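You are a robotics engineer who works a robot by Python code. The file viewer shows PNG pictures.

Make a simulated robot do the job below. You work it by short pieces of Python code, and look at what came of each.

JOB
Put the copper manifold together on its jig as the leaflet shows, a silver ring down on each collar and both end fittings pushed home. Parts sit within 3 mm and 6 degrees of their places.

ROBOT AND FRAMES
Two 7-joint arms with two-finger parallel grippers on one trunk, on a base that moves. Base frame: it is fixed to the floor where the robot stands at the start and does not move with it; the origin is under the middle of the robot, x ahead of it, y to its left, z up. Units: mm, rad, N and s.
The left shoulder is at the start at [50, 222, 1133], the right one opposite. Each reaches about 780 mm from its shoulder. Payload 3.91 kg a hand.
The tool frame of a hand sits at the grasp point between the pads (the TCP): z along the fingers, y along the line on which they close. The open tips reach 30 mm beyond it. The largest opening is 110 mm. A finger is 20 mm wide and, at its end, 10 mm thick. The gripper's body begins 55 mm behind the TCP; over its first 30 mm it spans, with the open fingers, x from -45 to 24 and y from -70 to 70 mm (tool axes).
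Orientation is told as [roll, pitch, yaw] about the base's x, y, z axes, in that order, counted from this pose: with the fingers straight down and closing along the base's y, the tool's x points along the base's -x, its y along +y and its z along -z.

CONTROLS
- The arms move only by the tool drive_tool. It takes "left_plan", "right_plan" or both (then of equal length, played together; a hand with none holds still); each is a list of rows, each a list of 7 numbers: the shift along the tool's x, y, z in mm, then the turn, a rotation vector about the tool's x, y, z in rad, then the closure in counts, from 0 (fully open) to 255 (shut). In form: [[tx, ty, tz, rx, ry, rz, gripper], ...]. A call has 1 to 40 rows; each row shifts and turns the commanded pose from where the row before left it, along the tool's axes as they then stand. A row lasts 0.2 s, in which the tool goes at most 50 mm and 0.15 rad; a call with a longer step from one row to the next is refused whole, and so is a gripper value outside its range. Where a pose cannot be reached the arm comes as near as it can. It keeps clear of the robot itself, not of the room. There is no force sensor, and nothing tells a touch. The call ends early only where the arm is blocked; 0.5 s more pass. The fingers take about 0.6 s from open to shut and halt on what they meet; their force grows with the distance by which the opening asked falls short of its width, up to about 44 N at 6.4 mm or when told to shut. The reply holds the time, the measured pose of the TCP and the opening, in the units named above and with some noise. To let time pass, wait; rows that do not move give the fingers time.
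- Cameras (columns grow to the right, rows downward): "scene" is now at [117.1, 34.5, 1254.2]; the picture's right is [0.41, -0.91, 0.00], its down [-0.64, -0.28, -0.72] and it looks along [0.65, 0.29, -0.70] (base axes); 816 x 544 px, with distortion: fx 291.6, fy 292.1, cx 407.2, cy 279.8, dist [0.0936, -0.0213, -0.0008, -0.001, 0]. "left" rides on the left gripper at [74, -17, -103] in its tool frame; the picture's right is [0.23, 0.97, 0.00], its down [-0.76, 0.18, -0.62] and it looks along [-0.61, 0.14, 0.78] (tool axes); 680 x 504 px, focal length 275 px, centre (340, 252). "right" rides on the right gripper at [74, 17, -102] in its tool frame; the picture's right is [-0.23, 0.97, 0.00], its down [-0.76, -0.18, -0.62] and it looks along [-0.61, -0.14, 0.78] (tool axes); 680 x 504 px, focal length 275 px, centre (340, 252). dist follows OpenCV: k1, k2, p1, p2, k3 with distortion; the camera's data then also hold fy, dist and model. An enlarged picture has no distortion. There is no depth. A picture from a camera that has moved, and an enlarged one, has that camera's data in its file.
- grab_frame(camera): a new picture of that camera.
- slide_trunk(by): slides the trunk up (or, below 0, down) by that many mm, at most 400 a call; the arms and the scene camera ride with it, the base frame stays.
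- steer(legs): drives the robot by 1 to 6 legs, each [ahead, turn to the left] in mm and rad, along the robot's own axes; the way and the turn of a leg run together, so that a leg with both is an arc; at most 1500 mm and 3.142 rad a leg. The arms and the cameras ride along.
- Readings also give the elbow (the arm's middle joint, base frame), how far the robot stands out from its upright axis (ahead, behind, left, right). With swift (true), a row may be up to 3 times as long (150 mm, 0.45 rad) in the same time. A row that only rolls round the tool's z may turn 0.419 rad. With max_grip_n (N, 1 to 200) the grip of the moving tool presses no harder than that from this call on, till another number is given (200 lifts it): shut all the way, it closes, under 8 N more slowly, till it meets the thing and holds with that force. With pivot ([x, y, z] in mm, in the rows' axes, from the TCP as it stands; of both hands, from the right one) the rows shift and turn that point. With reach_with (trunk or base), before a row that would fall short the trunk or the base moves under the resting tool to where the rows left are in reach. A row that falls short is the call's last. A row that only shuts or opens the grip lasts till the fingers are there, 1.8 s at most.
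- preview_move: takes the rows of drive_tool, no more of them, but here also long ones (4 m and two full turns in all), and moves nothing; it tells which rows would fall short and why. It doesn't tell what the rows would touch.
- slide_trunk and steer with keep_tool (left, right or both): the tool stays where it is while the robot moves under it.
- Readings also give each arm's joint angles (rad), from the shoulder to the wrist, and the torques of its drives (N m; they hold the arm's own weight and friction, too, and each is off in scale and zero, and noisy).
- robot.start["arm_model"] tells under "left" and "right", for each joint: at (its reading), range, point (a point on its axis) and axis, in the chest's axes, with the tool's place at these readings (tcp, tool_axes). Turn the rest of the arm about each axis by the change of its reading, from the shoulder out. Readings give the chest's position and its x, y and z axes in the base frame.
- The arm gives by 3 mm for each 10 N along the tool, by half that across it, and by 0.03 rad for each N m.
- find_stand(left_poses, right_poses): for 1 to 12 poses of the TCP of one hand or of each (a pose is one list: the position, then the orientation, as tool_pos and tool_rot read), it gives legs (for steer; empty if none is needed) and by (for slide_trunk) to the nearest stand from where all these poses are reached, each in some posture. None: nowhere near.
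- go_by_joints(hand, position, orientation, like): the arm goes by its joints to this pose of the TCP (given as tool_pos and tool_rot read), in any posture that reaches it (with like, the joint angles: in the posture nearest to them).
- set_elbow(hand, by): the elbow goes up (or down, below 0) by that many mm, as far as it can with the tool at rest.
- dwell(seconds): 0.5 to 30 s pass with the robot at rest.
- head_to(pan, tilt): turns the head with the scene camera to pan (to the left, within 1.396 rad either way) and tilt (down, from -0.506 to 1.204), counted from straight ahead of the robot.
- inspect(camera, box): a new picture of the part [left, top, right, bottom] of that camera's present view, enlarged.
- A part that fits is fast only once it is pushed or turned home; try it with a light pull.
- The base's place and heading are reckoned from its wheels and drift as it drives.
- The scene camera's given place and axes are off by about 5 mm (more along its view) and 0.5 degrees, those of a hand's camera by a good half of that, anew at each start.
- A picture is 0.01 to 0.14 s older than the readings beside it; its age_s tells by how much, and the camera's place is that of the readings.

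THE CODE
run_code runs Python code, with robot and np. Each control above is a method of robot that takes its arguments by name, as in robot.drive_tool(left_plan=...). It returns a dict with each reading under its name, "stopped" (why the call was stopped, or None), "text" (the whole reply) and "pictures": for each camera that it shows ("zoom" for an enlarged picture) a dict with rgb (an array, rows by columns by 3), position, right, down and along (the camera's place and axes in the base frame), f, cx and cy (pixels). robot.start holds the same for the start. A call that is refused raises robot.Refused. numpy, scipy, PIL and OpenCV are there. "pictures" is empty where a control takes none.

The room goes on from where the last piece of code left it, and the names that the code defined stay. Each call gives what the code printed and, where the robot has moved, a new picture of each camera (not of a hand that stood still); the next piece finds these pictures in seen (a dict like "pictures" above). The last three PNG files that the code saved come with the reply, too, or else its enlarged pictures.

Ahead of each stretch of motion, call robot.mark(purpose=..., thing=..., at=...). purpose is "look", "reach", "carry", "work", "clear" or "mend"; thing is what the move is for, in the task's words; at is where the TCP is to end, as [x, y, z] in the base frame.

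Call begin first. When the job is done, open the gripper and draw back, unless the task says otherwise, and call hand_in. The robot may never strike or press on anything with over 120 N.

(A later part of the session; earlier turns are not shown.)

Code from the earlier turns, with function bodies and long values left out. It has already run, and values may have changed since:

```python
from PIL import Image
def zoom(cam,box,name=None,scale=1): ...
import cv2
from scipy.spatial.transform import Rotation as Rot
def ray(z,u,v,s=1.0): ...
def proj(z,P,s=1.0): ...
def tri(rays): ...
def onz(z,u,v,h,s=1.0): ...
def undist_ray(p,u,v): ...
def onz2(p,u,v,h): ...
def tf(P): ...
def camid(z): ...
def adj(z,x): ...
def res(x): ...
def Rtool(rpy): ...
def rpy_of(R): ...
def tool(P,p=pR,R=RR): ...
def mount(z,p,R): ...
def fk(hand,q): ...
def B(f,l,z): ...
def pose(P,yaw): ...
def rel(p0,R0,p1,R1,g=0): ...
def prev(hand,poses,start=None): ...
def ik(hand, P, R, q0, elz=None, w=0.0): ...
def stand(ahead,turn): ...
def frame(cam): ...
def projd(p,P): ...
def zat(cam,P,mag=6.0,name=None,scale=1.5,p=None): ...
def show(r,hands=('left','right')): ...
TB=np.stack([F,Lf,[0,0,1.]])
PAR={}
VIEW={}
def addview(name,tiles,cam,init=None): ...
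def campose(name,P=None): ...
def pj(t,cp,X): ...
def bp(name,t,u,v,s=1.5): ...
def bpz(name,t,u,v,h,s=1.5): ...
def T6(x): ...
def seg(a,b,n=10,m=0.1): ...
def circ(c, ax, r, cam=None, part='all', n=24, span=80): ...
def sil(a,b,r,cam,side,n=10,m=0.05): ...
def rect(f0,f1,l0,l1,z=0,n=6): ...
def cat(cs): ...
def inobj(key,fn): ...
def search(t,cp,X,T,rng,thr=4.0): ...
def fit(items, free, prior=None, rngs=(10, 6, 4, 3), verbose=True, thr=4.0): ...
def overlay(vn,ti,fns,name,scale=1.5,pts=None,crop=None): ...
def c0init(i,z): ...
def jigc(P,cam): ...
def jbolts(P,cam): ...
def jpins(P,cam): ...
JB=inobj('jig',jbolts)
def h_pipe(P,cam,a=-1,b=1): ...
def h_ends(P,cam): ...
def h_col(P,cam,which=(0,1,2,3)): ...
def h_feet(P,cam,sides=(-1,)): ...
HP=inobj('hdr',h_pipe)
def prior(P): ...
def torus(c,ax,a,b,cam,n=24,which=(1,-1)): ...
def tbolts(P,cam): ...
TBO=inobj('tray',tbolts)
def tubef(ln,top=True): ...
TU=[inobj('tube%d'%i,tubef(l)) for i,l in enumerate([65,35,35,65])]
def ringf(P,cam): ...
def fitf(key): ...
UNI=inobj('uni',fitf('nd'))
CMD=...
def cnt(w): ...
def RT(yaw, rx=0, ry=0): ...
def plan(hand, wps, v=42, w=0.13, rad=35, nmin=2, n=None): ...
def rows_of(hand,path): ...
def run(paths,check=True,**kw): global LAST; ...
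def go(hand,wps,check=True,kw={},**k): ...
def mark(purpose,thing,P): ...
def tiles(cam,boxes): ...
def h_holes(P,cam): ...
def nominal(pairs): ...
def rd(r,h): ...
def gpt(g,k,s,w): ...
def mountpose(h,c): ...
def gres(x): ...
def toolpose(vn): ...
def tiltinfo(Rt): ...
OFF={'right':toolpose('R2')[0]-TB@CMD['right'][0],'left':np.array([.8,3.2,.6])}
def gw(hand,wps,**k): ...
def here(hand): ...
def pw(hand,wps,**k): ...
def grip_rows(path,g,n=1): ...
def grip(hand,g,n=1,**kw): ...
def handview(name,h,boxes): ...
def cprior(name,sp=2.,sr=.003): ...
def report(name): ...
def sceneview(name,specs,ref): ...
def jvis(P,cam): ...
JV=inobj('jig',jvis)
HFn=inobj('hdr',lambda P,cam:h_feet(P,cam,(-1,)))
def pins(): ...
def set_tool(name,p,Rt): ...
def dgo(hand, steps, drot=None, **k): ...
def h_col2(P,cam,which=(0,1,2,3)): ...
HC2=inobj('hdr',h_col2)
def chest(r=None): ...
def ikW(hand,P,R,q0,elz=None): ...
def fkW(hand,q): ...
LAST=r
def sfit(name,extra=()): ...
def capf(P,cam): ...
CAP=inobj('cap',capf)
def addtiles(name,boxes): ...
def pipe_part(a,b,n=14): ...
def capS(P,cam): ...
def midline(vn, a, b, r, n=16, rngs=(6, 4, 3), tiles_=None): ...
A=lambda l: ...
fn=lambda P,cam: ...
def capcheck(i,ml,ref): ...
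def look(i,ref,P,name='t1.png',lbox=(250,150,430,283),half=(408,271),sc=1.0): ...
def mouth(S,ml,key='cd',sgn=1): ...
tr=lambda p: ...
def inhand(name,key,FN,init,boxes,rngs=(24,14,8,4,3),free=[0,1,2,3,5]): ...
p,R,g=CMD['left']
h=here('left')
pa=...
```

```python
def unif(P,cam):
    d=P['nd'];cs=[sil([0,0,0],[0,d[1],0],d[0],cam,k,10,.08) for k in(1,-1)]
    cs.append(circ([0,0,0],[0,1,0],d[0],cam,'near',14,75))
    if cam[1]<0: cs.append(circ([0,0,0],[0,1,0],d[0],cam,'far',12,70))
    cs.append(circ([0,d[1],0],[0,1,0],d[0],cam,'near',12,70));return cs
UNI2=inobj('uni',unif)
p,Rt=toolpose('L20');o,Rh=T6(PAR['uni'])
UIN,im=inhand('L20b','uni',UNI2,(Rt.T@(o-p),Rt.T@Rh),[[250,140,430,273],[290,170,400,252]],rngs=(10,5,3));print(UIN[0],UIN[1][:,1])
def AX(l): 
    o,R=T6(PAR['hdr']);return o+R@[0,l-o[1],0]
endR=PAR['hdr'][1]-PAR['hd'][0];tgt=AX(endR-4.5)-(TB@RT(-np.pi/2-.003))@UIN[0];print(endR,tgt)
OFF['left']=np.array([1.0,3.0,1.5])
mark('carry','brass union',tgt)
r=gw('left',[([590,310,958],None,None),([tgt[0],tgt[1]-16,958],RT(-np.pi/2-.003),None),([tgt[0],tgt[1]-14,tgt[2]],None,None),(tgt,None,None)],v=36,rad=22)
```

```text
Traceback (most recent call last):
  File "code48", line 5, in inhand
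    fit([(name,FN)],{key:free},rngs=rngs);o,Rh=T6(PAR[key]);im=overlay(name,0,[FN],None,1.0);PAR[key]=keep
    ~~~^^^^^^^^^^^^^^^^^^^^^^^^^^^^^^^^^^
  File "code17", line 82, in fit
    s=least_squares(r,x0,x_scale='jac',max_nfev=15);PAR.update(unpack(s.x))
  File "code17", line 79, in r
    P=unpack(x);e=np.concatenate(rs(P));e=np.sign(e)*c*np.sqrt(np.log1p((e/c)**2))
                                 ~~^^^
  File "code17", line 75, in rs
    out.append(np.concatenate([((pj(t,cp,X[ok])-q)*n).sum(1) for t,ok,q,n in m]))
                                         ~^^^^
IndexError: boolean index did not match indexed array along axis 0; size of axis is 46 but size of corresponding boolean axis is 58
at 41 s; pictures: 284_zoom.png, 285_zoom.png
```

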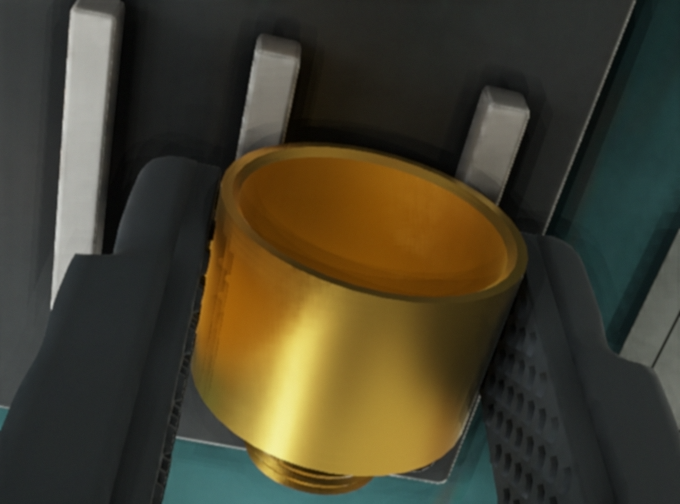

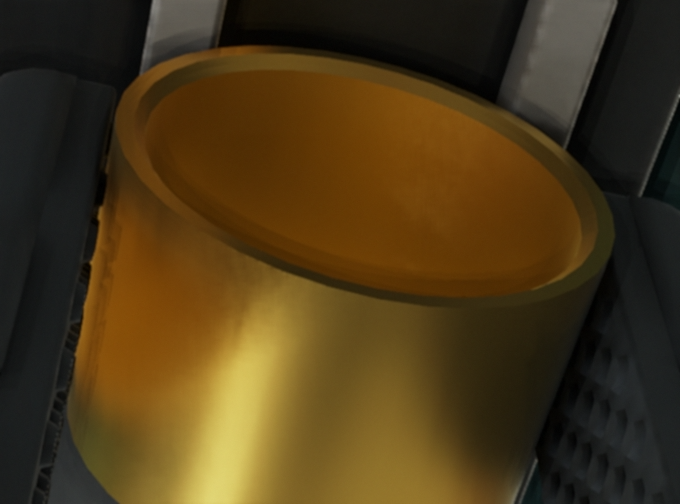

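```python
PAR['uni']=np.array([589.98,323.65,854.35,0,0,0.])
def unif(P,cam):
    d=P['nd'];cs=[sil([0,0,0],[0,-d[1],0],d[0],cam,k,10,.08) for k in(1,-1)]
    cs+=[circ([0,0,0],[0,1,0],d[0],cam,'near',14,75),circ([0,0,0],[0,1,0],d[0],cam,'far',12,70),circ([0,-d[1],0],[0,1,0],d[0],cam,'near',12,70)];return cs
UNI2=inobj('uni',unif)
p,Rt=toolpose('L20');o,Rh=T6(PAR['uni'])
UIN,im=inhand('L20b','uni',UNI2,(Rt.T@(o-p),Rt.T@Rh),[[250,140,430,273],[290,170,400,252]],rngs=(10,5,3));print(UIN[0],UIN[1][:,1])
Image.fromarray(im).save('t1.png')
def AX(l): 
    o,R=T6(PAR['hdr']);return o+R@[0,l-o[1],0]
endR=PAR['hdr'][1]-PAR['hd'][0];tgt=AX(endR-4.5)-(TB@RT(-np.pi/2-.003))@UIN[0];print(endR,tgt)
assert abs(UIN[0][0]-13.5)<2.5 and abs(UIN[0][2]-18)<2.5 and abs(UIN[0][1])<1
OFF['left']=np.array([1.0,3.0,1.5])
mark('carry','brass union',tgt)
r=gw('left',[([590,310,958],None,None),([tgt[0],tgt[1]-16,958],RT(-np.pi/2-.003),None),([tgt[0],tgt[1]-14,tgt[2]],None,None),(tgt,None,None)],v=36,rad=22)
```

```text
L20b n101 med0.28
[12.695  0.115 19.13 ] [1.    0.    0.002]
-107.38869597046093 [ 516.351 -124.583  890.887]
left cmd [ 515.4 -127.6  889.4] meas-cmd [-0.3  0.6 -2.1] [ 0.003 -0.001 -0.   ] w 40.0 q [1.31, 0.08, -1.46, 1.54, 1.31, -1.65, -0.01] tq [12.77, -1.08, 5.69, 0.72, 0.1, -0.13, -0.06] el [ 491.  160. 1064.]
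t 45.1 stopped None chest [127.6, 4.1, 1134.3]
at 45 s; pictures: scene, left, t1.png
```

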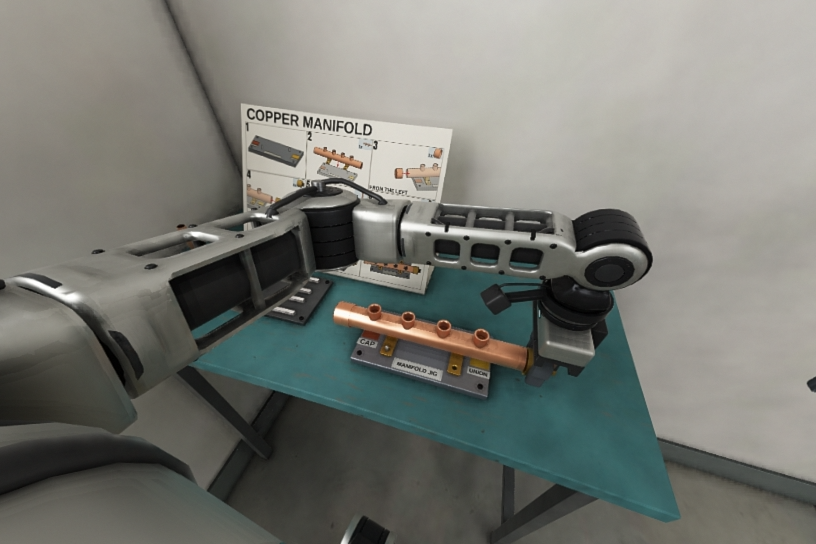

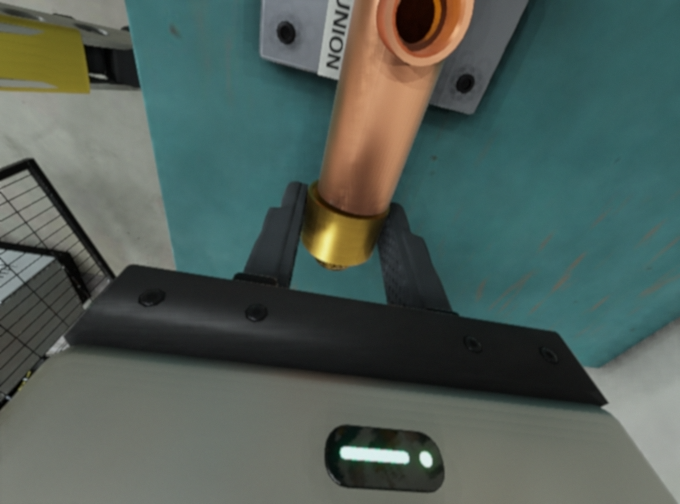

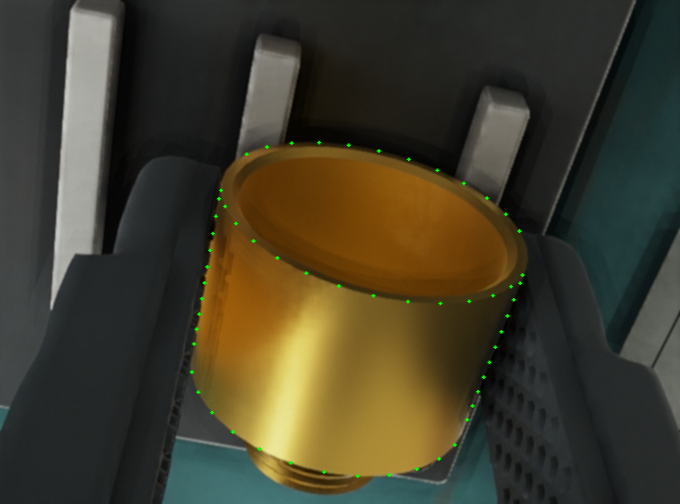

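```python
PRt=pipe_part(-146,-100)
HC3=inobj('hdr',lambda P,cam:h_col(P,cam,(3,)))
def h_endR(P,cam): return [circ([0,-P['hd'][0],0],[0,1,0],P['hd'][1],cam,'near',16,65)]
HER=inobj('hdr',h_endR)
def unicheck(i,ml,ref):
    L='L%d'%i;S='S%d'%i
    handview(L,'left',[[260,140,440,273],[250,0,400,111],[370,0,520,111],[290,80,460,206]])
    sceneview(S,[((505,42,850),5),((518,-100,875),6),((518,150,880),6),((560,310,850),6)],ref)
    fit([(S,f) for f in(JV,JB,TBO,HP,HC2,HFn)],{'c_'+S:None},cprior(S,2.,.001),rngs=(14,8,4,3),verbose=False)
    fit([(L,f) for f in(PRt,JV,JB,HC3,HER)],{'c_'+L:None},cprior(L,1.5,.002),rngs=(20,12,8,4,3));report(L)
    p,Rt=toolpose(L);m=p+Rt@UIN[0];print('mouth from grip',m,'minus axis',m-AX(m[1]),'dir',(Rt@UIN[1])[:,1])
    ml=m[1]
    e1,m1,_=midline(L,AX(endR+30),AX(endR+4),17.4,rngs=(6,4,3));e2,m2,_=midline(L,AX(ml-1),AX(ml-25),20.05,rngs=(14,8,5,3))
    e3,m3,_=midline(S,AX(endR+40),AX(endR+3),17.4)
    PAR['_m']=np.array([float((m-AX(ml))@e3),0.,20.05])
    fn=lambda P,cam:cat([circ(AX(ml+P['_m'][1])+e3*P['_m'][0],[0,1,0],P['_m'][2],cam,'near',40,100)]+[sil(AX(ml-.6)+e3*P['_m'][0],AX(ml-7)+e3*P['_m'][0],P['_m'][2],cam,k,8) for k in(1,-1)])
    fit([(S,fn)],{'_m':None},rngs=(4,3));print(e1,e3,m1,m2,m3,PAR['_m'])
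    M=np.array([e1[[0,2]],e3[[0,2]]]);print('union - pipe (f,z)',np.linalg.solve(M,[m2[0]-m1[0],PAR['_m'][0]-m3[0]]),'mouth l',ml+PAR['_m'][1])
    u,v=(pj(VIEW[S]['tiles'][1],campose(S),AX(ml))[0]*2.5).astype(int)
    b=overlay(S,1,[fn],None,2.5,crop=(u-300,v-271,u+300,v+271));PAR['uni']=np.r_[m,Rot.from_matrix(Rt@UIN[1]).as_rotvec()]
    Image.fromarray(np.hstack([overlay(L,0,[PRt,HER,UNI2],None,542/504),b])).save('t1.png')
unicheck(21,-112,'S19')
```

```text
L21 n46 med0.16 | L21 n5 med4.00 | L21 n10 med0.97 | L21 n2 med0.12 | L21 n0 med-1.00
L21 TCP [ 515.09 -123.78  889.44] rpy [-0.    -0.002 -1.572] minus cmd [-0.26  3.8   0.05] [-0.002  0.     0.001] minus reading [0.01 3.22 2.14]
mouth from grip [ 515.224 -111.121  870.289] minus axis [-1.283 -0.001 -1.469] dir [ 0.002  1.    -0.004]
S21 n27 med0.17
[-0.987  0.003 -0.162] [-0.82   0.002 -0.573] [ 0.012 17.387] [ 0.867 20.429] [ 0.022 17.373] [ 1.676  0.045 19.805]
union - pipe (f,z) [-0.513 -2.155] mouth l -111.07529807079021
at 45 s; pictures: t1.png
```

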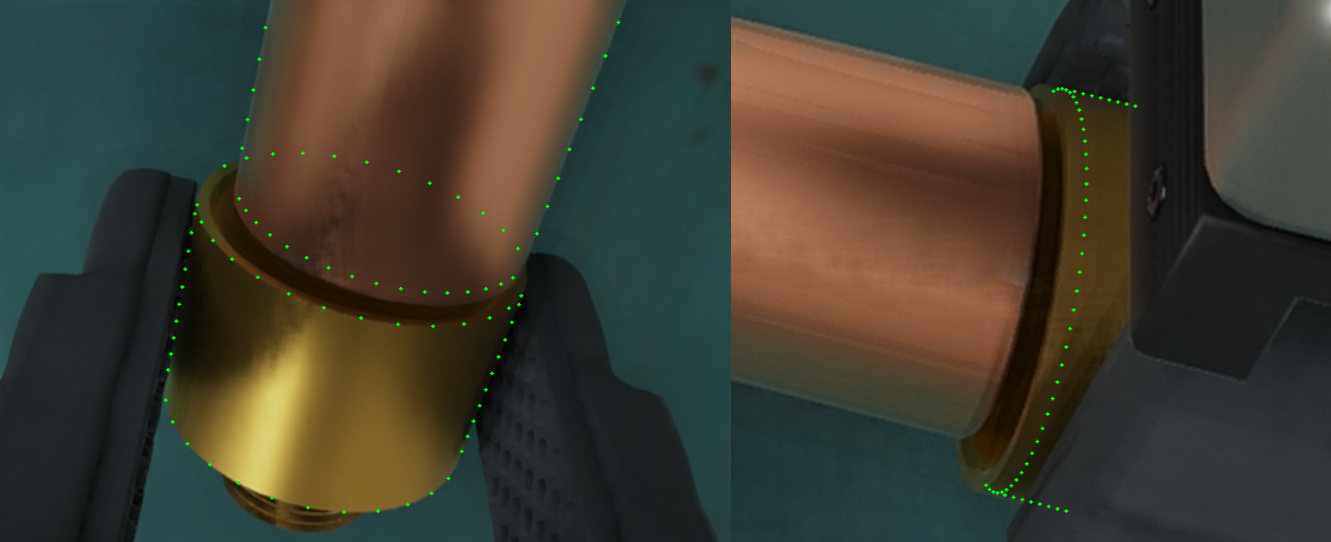

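```python
def unifit(L,S,init):
    set_tool(L,np.array(init,float),TB@CMD['left'][1])
    fit([(L,f) for f in(PRt,JV,JB,HC3,HER)],{'c_'+L:None},cprior(L,1.5,.002),rngs=(16,10,6,4,3));report(L)
    p,Rt=toolpose(L);m=p+Rt@UIN[0];print('mouth from grip',m,'minus axis',m-AX(m[1]),'dir',(Rt@UIN[1])[:,1])
    ml=m[1];e3,m3,_=midline(S,AX(endR+40),AX(endR+3),17.4)
    PAR['_m']=np.array([float((m-AX(ml))@e3),0.,20.05])
    fn=lambda P,cam:cat([circ(AX(ml+P['_m'][1])+e3*P['_m'][0],[0,1,0],P['_m'][2],cam,'near',40,100)]+[sil(AX(ml-.6)+e3*P['_m'][0],AX(ml-7)+e3*P['_m'][0],P['_m'][2],cam,k,8) for k in(1,-1)])
    s0=PAR['_m'][0];fit([(S,fn)],{'_m':None},rngs=(4,3),thr=2);print('scene across: predicted',s0,'measured',PAR['_m'],m3,e3)
    u,v=(pj(VIEW[S]['tiles'][1],campose(S),AX(ml))[0]*2.5).astype(int)
    b=overlay(S,1,[fn],None,2.5,crop=(u-300,v-271,u+300,v+271));PAR['uni']=np.r_[m,Rot.from_matrix(Rt@UIN[1]).as_rotvec()]
    Image.fromarray(np.hstack([overlay(L,0,[PRt,HER,UNI2],None,542/504),b])).save('t1.png')
    Image.fromarray(np.hstack([overlay(L,i,[PRt,JV,JB,HC3],None,1.0) for i in(1,2)])).save('t2.png')
unifit('L21','S21',[515.2,-121.8,889.0])
```

```text
L21 n47 med0.25 | L21 n10 med1.52 | L21 n26 med1.45 | L21 n14 med0.49 | L21 n21 med0.42
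L21 TCP [ 515.   -122.04  889.62] rpy [ 0.003 -0.002 -1.573] minus cmd [-0.35  5.54  0.24] [-0.002 -0.003  0.001] minus reading [-0.08  4.96  2.32]
mouth from grip [ 515.193 -109.374  870.474] minus axis [-1.319 -0.001 -1.284] dir [ 0.002  1.    -0.003]
S21 n53 med0.42
scene across: predicted 1.8162833055287932 measured [ 1.794  0.337 19.883] [ 0.022 17.373] [-0.82   0.002 -0.573]
at 45 s; pictures: t1.png, t2.png
```

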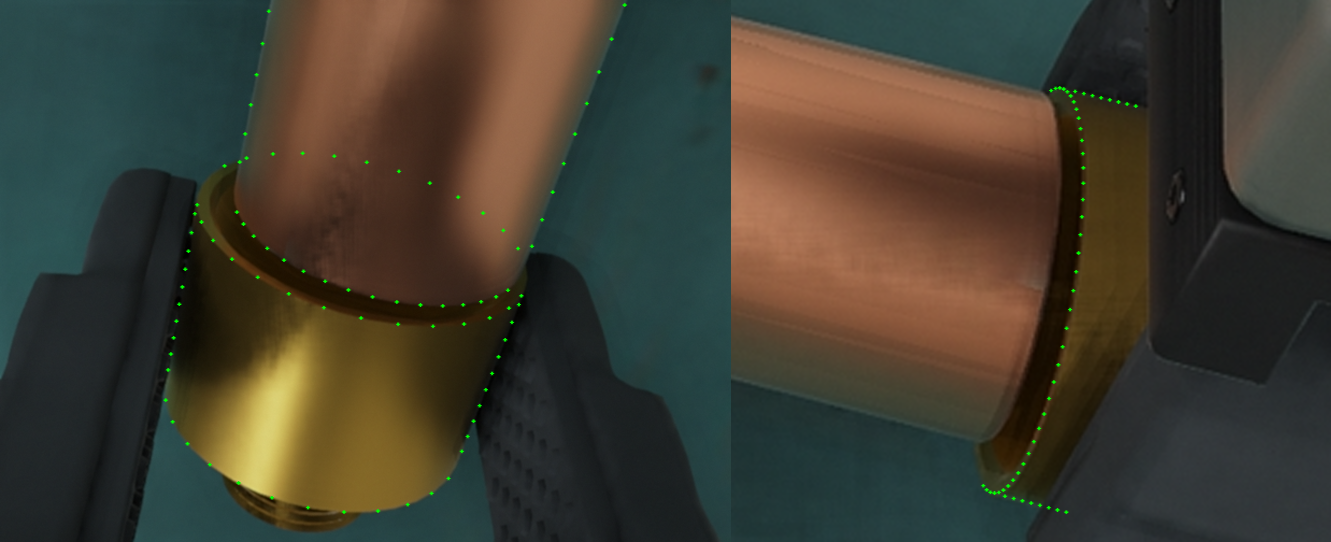

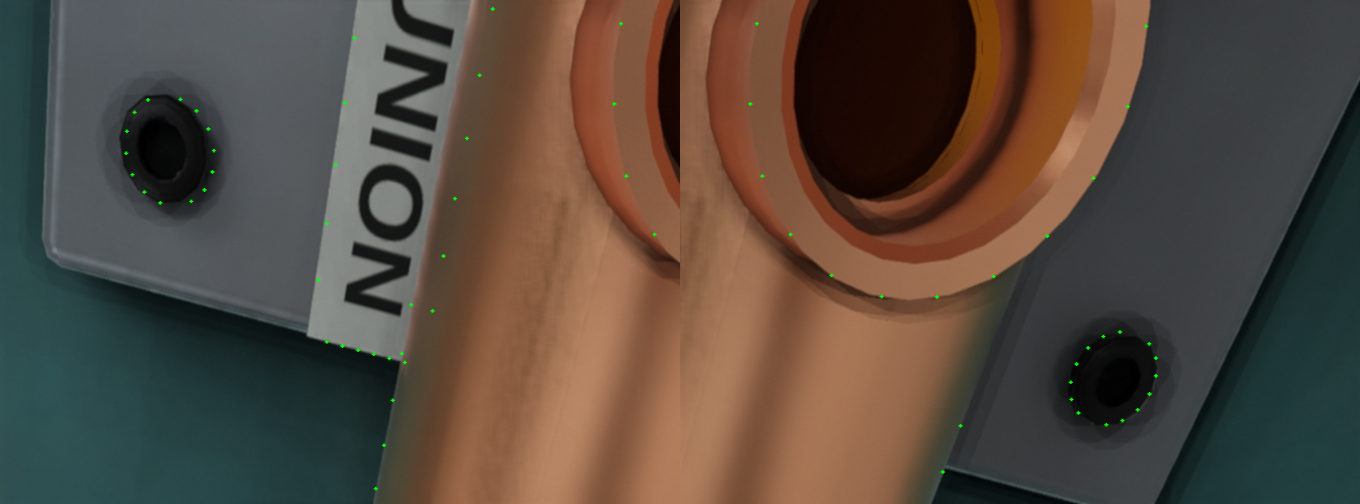

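```python
r=dgo('left',[[1.3,1.0,1.3]],drot=[0.002,0,0],nmin=2)
handview('L22','left',[[260,140,440,273],[250,0,400,111],[370,0,520,111],[290,80,460,206]])
sceneview('S22',[((505,42,850),5),((518,-100,875),6),((518,150,880),6),((560,310,850),6)],'S21')
fit([('S22',f) for f in(JV,JB,TBO,HP,HC2,HFn)],{'c_S22':None},cprior('S22',2.,.001),rngs=(14,8,4,3),verbose=False)
unifit('L22','S22',[516.3,-121.0,890.9])
import os;os.remove('t2.png')
```

```text
left cmd [ 516.7 -126.6  890.7] meas-cmd [ 0.3 -0.1 -0.7] [ 0.001 -0.001  0.002] w 40.0 q [1.32, 0.08, -1.46, 1.53, 1.31, -1.65, -0.02] tq [13.09, -0.85, 5.56, 0.79, 0.08, -0.1, -0.03] el [ 490.  158. 1062.]
t 45.6 stopped None chest [127.7, 4.1, 1134.3]
L22 n46 med0.26 | L22 n10 med1.50 | L22 n26 med1.13 | L22 n15 med0.47 | L22 n22 med0.40
L22 TCP [ 516.56 -121.7   892.38] rpy [ 0.003 -0.001 -1.572] minus cmd [-0.09  4.88  1.7 ] [-0.003 -0.003  0.001] minus reading [-0.42  4.98  2.38]
mouth from grip [ 516.762 -109.023  873.244] minus axis [ 0.249 -0.001  1.487] dir [ 0.002  1.    -0.002]
S22 n53 med0.32
scene across: predicted -1.0557139517953442 measured [-1.172  0.21  19.881] [ 0.021 17.374] [-0.82   0.002 -0.573]
at 46 s; pictures: scene, t1.png
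```

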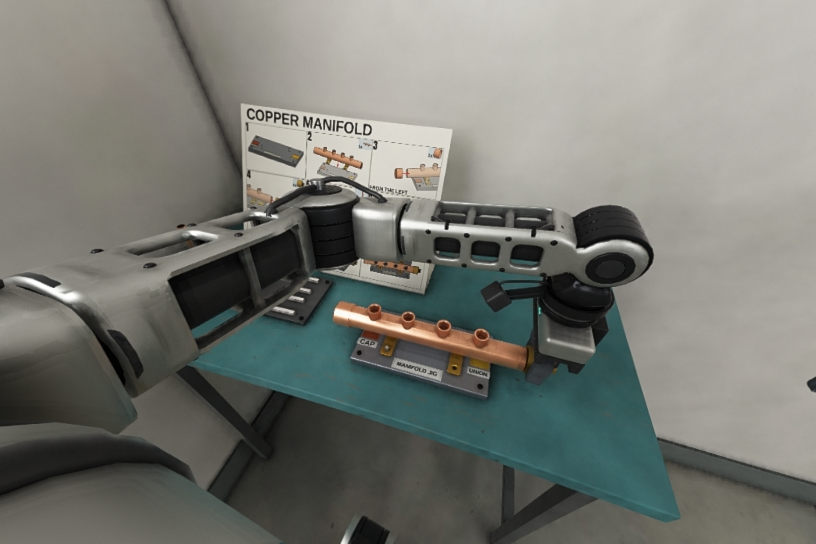

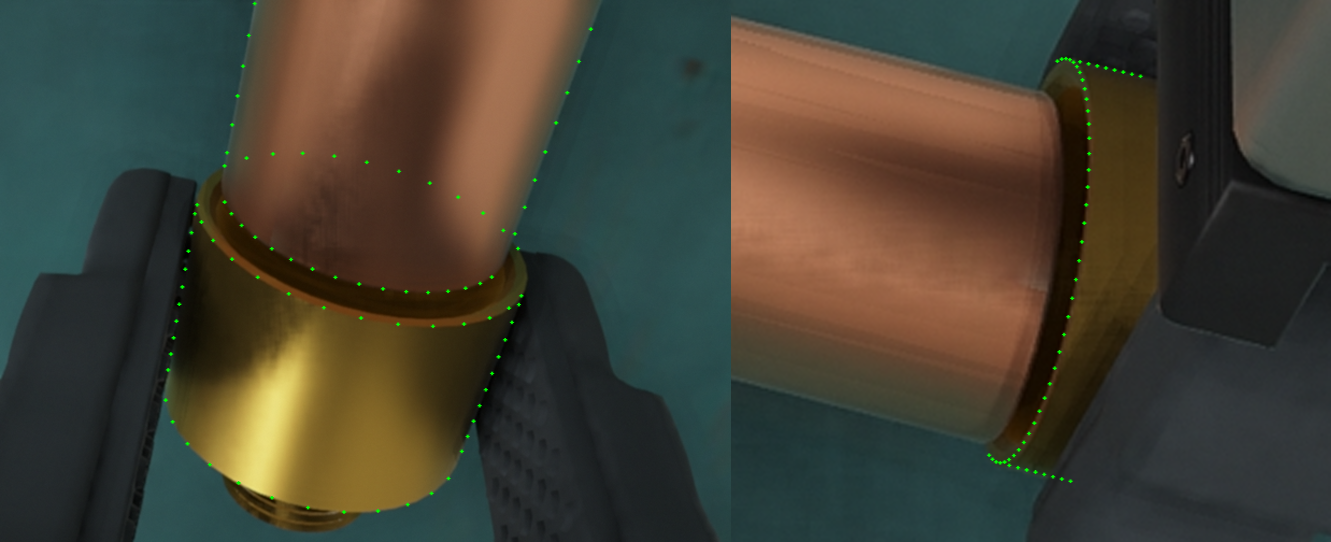

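```python
mark('work','brass union',[517,-95.5,890.8])
p=TB@CMD['left'][0];R=CMD['left'][1];g=CMD['left'][2]
pa=[(TB.T@(p+np.array(d_)),R,g) for d_ in([0,.3,-.8],[0,.8,-.8],[0,1.8,-.8],[0,3.3,-.8],[0,5.5,-.8],[0,8.5,-.8],[0,11.5,-.8],[0,13.5,-.8],[0,14.5,-.8])]
r=run({'left':pa})
look(23,'S22',(518,-80,875),lbox=(260,140,440,273))
def mouthU(S,ml):
    PAR['_m']=np.array([0.,0.])
    fn=lambda P,cam:cat([circ(AX(ml+P['_m'][1])+np.array([.82,0,.57])*P['_m'][0],[0,1,0],19.9,cam,'near',40,100)])
    fit([(S,fn)],{'_m':None},lambda P:[P['_m'][0]/.3],rngs=(12,6,4,3),verbose=False,thr=2);return ml+PAR['_m'][1],PAR['_m'][0]
print(mouthU('S23',-94.5))
```

```text
left cmd [ 516.7 -112.1  889.9] meas-cmd [ 0.4 -0.6 -0.9] [-0.001 -0.     0.002] w 40.0 q [1.31, 0.13, -1.45, 1.58, 1.32, -1.66, -0.02] tq [13.26, -0.25, 6.01, 1.03, -0.3, -0.18, -0.05] el [ 491.  175. 1060.]
t 47.7 stopped None chest [127.6, 4.0, 1134.3]
header now [517.028  42.325 872.033  -0.003   0.      0.001]
(np.float64(-94.46960578406608), np.float64(0.4629362617626196))
at 48 s; pictures: scene, left, t1.png
```

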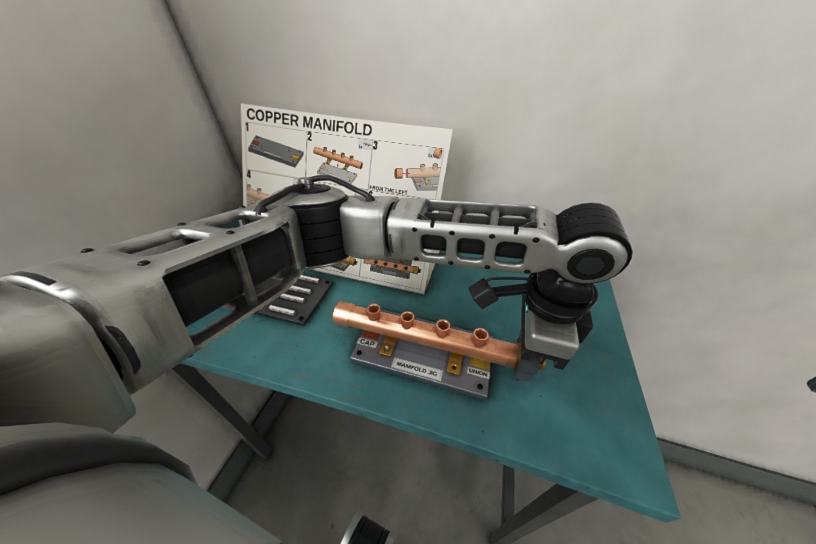

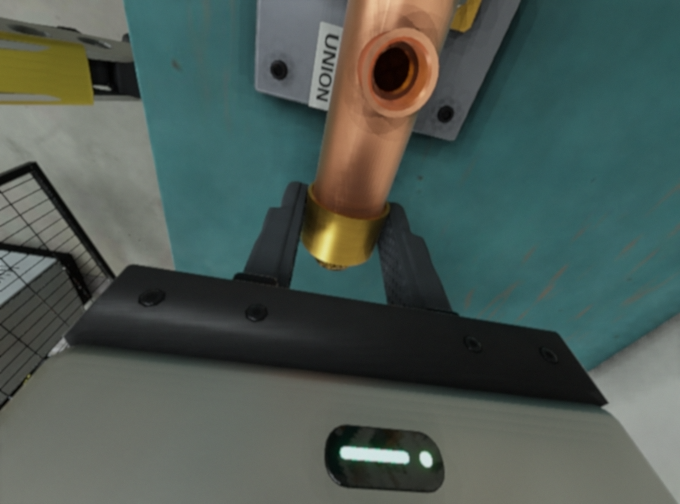

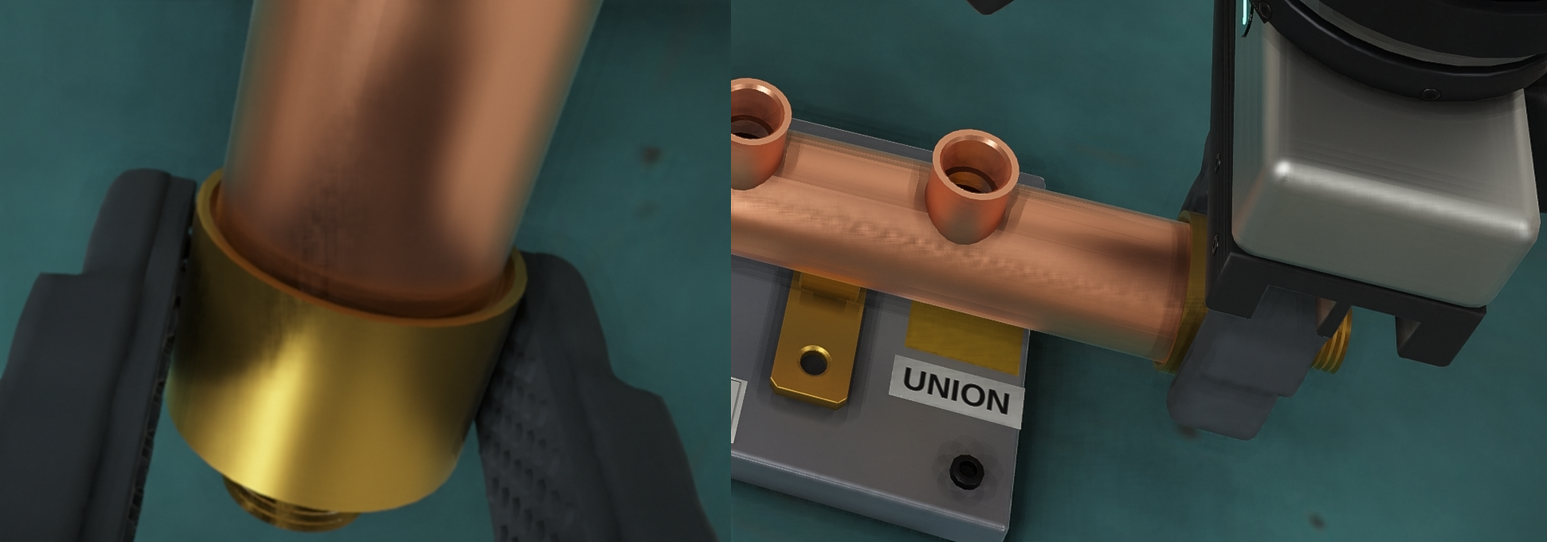

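```python
r=dgo('left',[[0,2,-.8],[0,18.5,-.8]],v=3.2,rad=1)
look(24,'S23',(518,-80,875),lbox=(260,140,440,273));print(mouthU('S24',-81))
```

```text
left cmd [516.7 -93.6 889.1] meas-cmd [ 0.8 -4.2  0.3] [-0.007 -0.001  0.001] w 40.0 q [1.31, 0.19, -1.45, 1.64, 1.31, -1.65, -0.02] tq [12.18, 3.41, 4.31, 0.39, -0.16, -2.12, -0.09] el [ 496.  190. 1059.]
t 49.5 stopped None chest [128.8, 3.7, 1134.7]
header now [516.833  42.555 872.115  -0.004   0.     -0.   ]
(np.float64(-80.65364411981811), np.float64(0.701299882872195))
at 49 s; pictures: scene, left, t1.png
```

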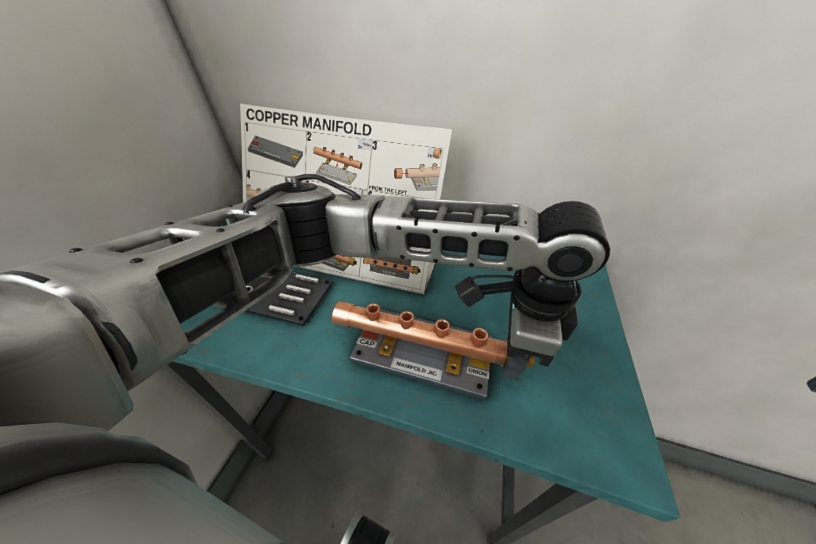

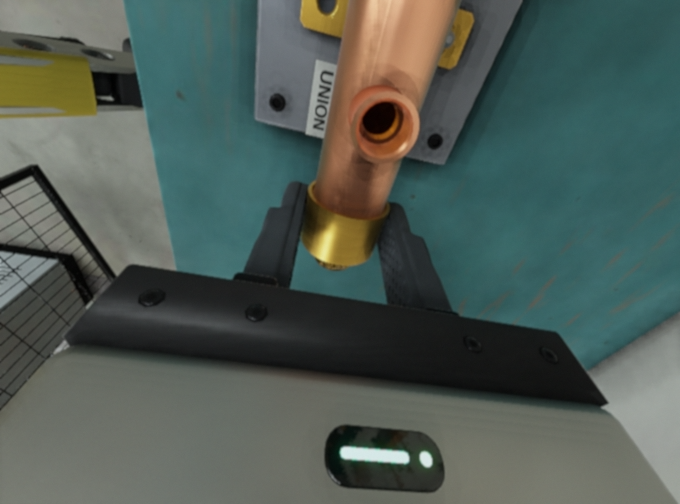

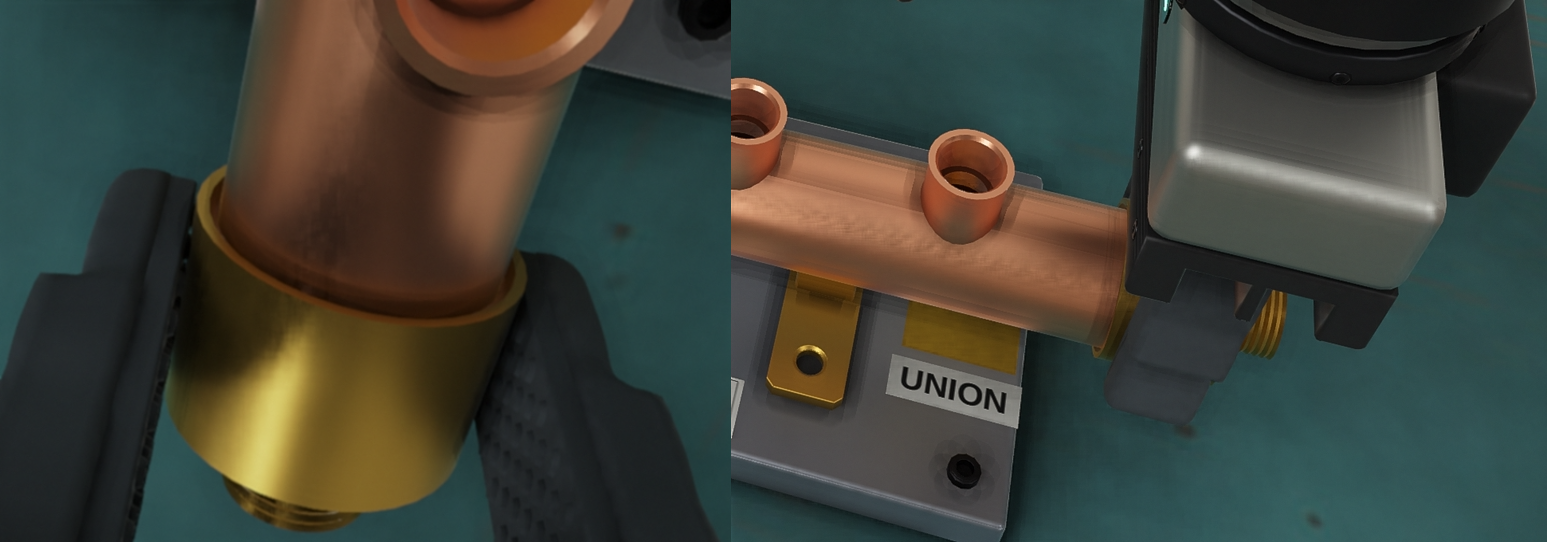

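```python
p=TB@CMD['left'][0];R=CMD['left'][1];g=CMD['left'][2]
pa=[(TB.T@(p+np.array(d_)),R,g) for d_ in([0,1.5,-.4],[0,3,-.7],[0,3,-.7],[0,1,-.7],[0,-2,-.7],[0,-5,-.7],[0,-7,-.7],[0,-8,-.7])]
r=run({'left':pa})
look(25,'S24',(518,-80,875),lbox=(260,140,440,273));print(mouthU('S25',-83))
```

```text
left cmd [ 516.7 -101.6  888.4] meas-cmd [0.3 1.  0. ] [0.    0.001 0.001] w 40.0 q [1.31, 0.17, -1.45, 1.62, 1.31, -1.66, -0.02] tq [12.73, -1.33, 5.42, 0.56, -0.12, 0.07, -0.02] el [ 493.  185. 1061.]
t 51.4 stopped None chest [129.2, 3.8, 1134.6]
header now [516.876  42.351 871.801   0.      0.      0.001]
(np.float64(-82.90810506748838), np.float64(0.49583463238358455))
at 51 s; pictures: scene, t1.png
```

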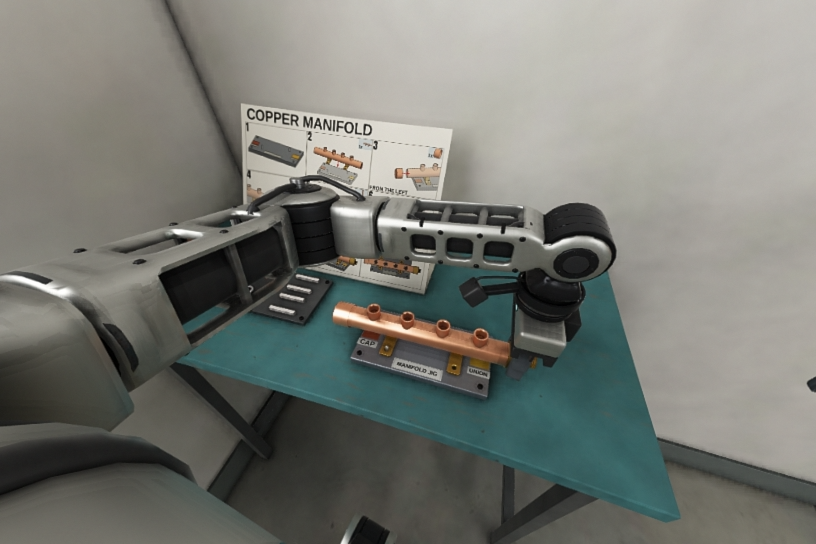

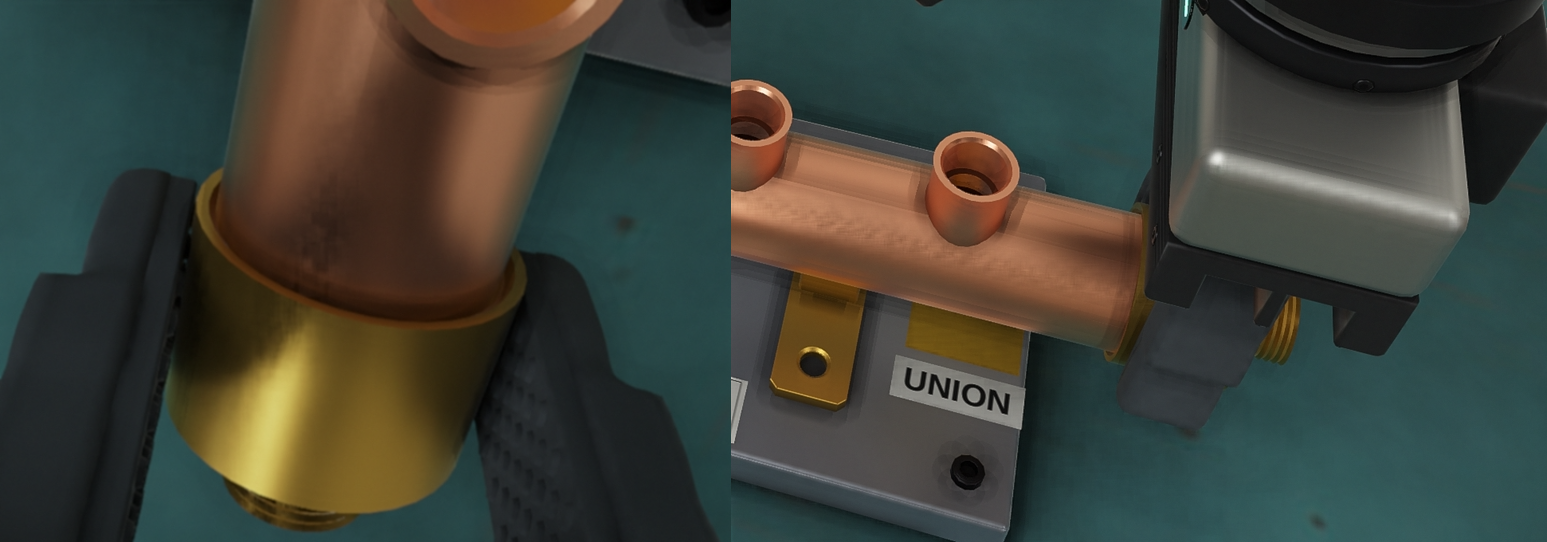

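```python
r=dgo('left',[[0,5.5,0]],v=2.5)
look(26,'S25',(518,-80,875),lbox=(260,140,440,273));m_=mouthU('S26',-81);print(m_)
```

```text
left cmd [516.7 -96.1 888.4] meas-cmd [ 0.5 -3.  -0.8] [-0.007  0.     0.002] w 40.0 q [1.3, 0.18, -1.45, 1.64, 1.31, -1.65, -0.02] tq [12.23, 1.56, 5.01, 0.74, -0.24, -1.15, -0.02] el [ 494.  189. 1061.]
t 52.5 stopped None chest [129.3, 3.4, 1134.6]
header now [516.823  42.386 871.842   0.      0.      0.001]
(np.float64(-80.60393079214786), np.float64(0.4658753099452008))
at 53 s; pictures: scene, t1.png
```

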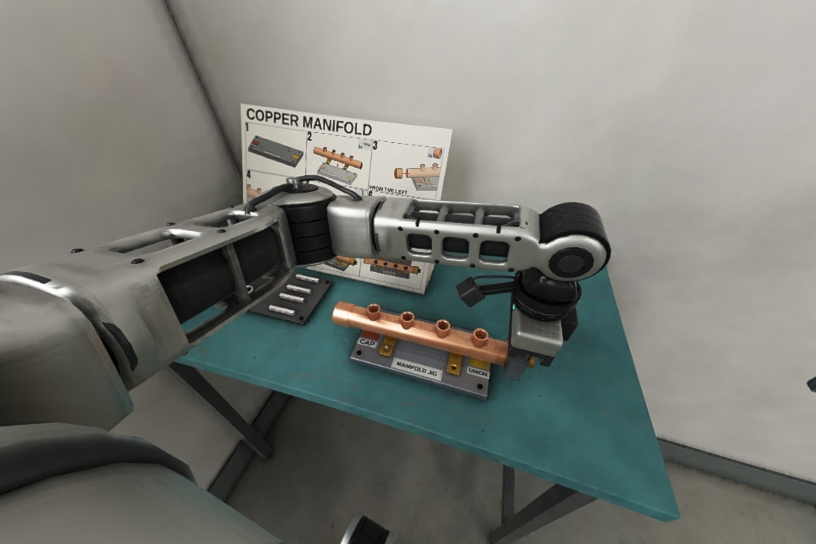

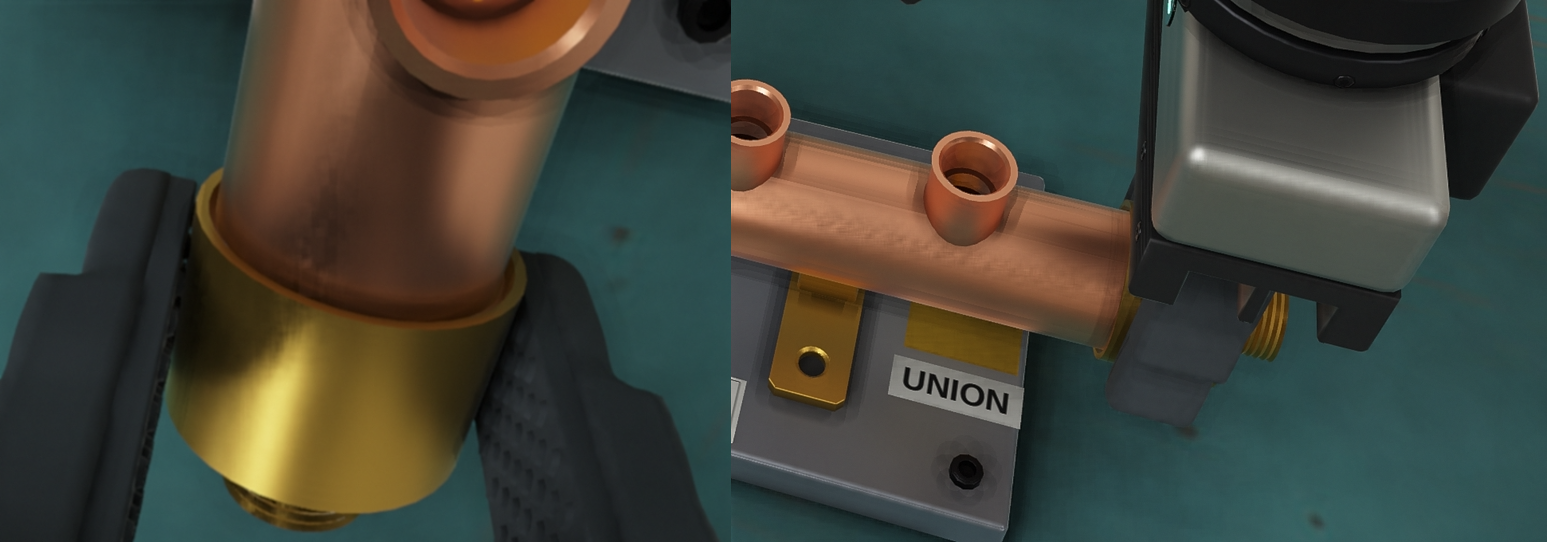

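```python
OFF['left']=np.array([0.3,4.5,1.5]);h=here('left')
mark('clear','brass union',[h[0],h[1],965])
p,R,g=CMD['left'];r=run({'left':[(p,R,cnt(54))]},False)
OFF['left']=np.array([1.3,3.5,1.0]);h=here('left')
mark('reach','long tube',[591.9,395.3,920])
pa=pw('left',[([h[0],h[1],968],None,None),([591.9,395.3,975],RT(-np.pi/2),cnt(32)),([591.9,395.3,920],None,None)],v=42,rad=28)
print([round(float(np.linalg.norm(x[:3])),1) for x in rows_of('left',pa)])
r=run({'left':pa})
def sv(i,ref,specs=None,fns=None,rngs=(14,8,4,3)):
    S='S%d'%i
    sceneview(S,specs or[((505,42,850),5),((518,150,880),6),((518,-70,880),6),((560,310,850),6)],ref)
    dz=LAST['chest position'][2]-VIEW[ref]['rd']['chest position'][2]
    v=VIEW[S];PAR['c_'+S][:3]+=v['R'].T@[0,0,dz];v['c0']=PAR['c_'+S].copy()
    fit([(S,f) for f in(fns or(JV,JB,TBO))],{'c_'+S:None},cprior(S,1.5,.0007),rngs=rngs,verbose=False);return S
S=sv(27,'S26')
fit([(S,f) for f in(pipe_part(-120,120,24),HC2,HFn)],{'hdr':[0,1,5]},rngs=(6,4,3));print('header',PAR['hdr'])
fit([(S,CAP)],{'cap':[1,2,3]},rngs=(8,4,3));PAR['uni']=np.array([517.,-81,871.5,0,0,0])
fit([(S,UNI2)],{'uni':[1,2,3]},rngs=(8,4,3));print('cap',PAR['cap'][1]-PAR['hdr'][1],'uni',PAR['uni'][1]-PAR['hdr'][1],PAR['cap'],PAR['uni'])
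handview('L27','left',[[290,100,450,270],[200,40,360,160],[380,0,600,120]])
Image.fromarray(np.hstack([overlay(S,2,[UNI2],None,504/542),overlay('L27',0,[TU[0]],None,1.0)])).save('t1.png')
```

```text
left cmd [516.7 -96.1 888.4] meas-cmd [ 0.3 -0.3  0.3] [0.002 0.003 0.004] w 53.8 q [1.32, 0.19, -1.46, 1.64, 1.33, -1.65, -0.01] tq [11.88, -1.3, 5.24, 1.17, -0.03, -0.1, 0.03] el [ 491.  191. 1062.]
t 53.7 stopped None chest [129.2, 3.8, 1134.9]
[10.2, 30.5, 34.2, 37.3, 42.0, 42.0, 42.0, 42.0, 42.0, 42.0, 42.0, 42.0, 42.0, 42.0, 30.4, 28.8, 10.2]
left cmd [590.6 391.8 919. ] meas-cmd [-0.3 -0.3 -0.6] [-0.001 -0.002  0.001] w 31.2 q [1.25, 1.39, -1.29, 1.61, 1.51, -1.54, -1.23] tq [7.54, 4.08, 5.29, -0.16, 0.01, 0.07, -0.05] el [ 310.  472. 1116.]
t 57.7 stopped None chest [129.3, 3.8, 1134.3]
S27 n98 med0.07 | S27 n154 med0.14 | S27 n60 med0.32
header [516.861  42.374 871.758   0.      0.      0.001]
S27 n81 med0.16
S27 n70 med0.26
cap 123.74359842140774 uni -123.05860404127137 [517.3   166.117 870.716   0.006   0.      0.   ] [517.    -80.685 871.539  -0.      0.      0.   ]
at 58 s; pictures: scene, left, t1.png
```

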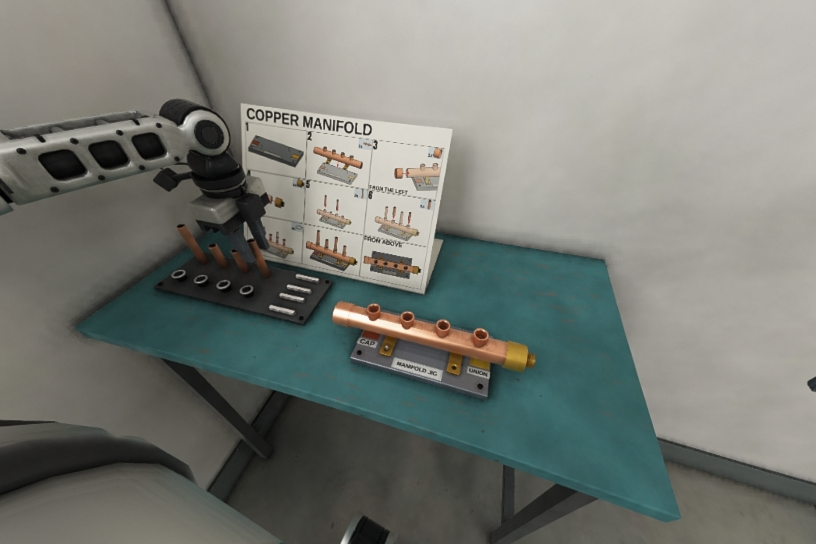

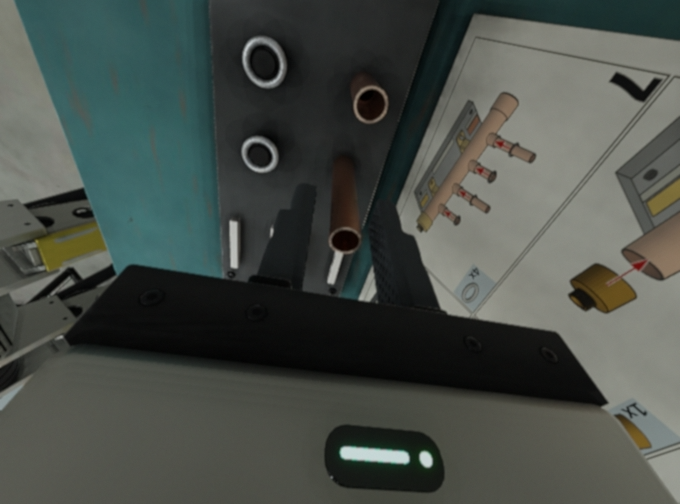

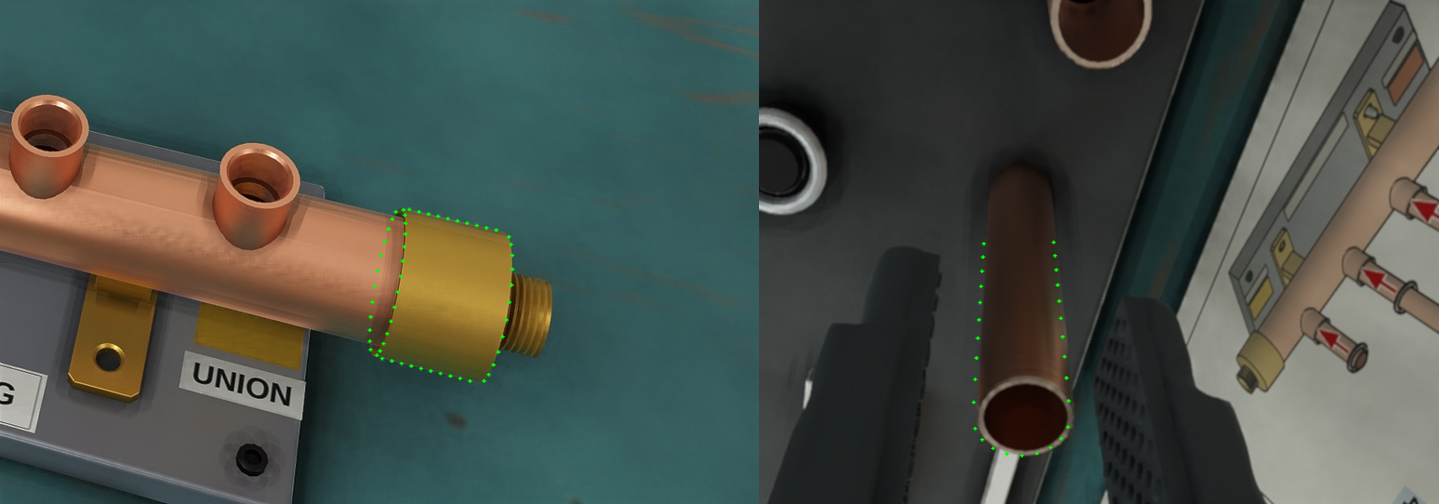

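```python
def COL(i): # collar i=1..4 from the cap end: centre of its top
    o,R=T6(PAR['hdr']);return o+R@[0,(2.5-i)*PAR['hd'][2],PAR['hd'][3]]
p,R,g=CMD['left'];r=run({'left':[(p+TB.T@[.4,0,0],R,255)]*2},False)
c=COL(3);print(c)
mark('carry','long tube',[c[0],c[1],985])
h=here('left');OFF['left']=np.array([0.6,4.3,0.8]);h2=here('left')
r=gw('left',[([h2[0],h2[1],1018],None,None),([c[0],c[1],1024],None,None),([c[0],c[1],1008],None,None)],v=38,rad=35)
S=sv(28,'S27',[((505,42,850),5),((517,14,935),6),((518,150,880),6),((560,310,850),6)])
handview('L28','left',[[290,110,410,199],[280,130,440,270],[270,0,480,156]])
Image.fromarray(np.hstack([cv2.resize(VIEW['L28']['tiles'][0]['rgb'],(731,542)),VIEW[S]['tiles'][1]['rgb']])).save('t1.png')
```

```text
left cmd [591.  391.8 919. ] meas-cmd [-0.4  0.9 -1. ] [ 0.    -0.002  0.003] w 13.9 q [1.25, 1.39, -1.29, 1.61, 1.51, -1.54, -1.23] tq [8.23, 2.78, 5.45, -0.02, 0.05, -0.01, 0.0] el [ 315.  472. 1118.]
t 58.5 stopped None chest [129.2, 3.8, 1134.3]
[516.888  14.588 904.141]
left cmd [ 516.3   10.3 1007.2] meas-cmd [-0.4  1.   0.9] [-0.001 -0.002  0.001] w 13.9 q [1.6, 0.54, -1.38, 1.93, 1.66, -1.75, -0.04] tq [11.79, 0.2, 5.17, -0.72, -0.08, -0.02, 0.0] el [ 485.  292. 1146.]
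t 62.2 stopped None chest [129.2, 3.8, 1134.5]
at 62 s; pictures: scene, left, t1.png
```

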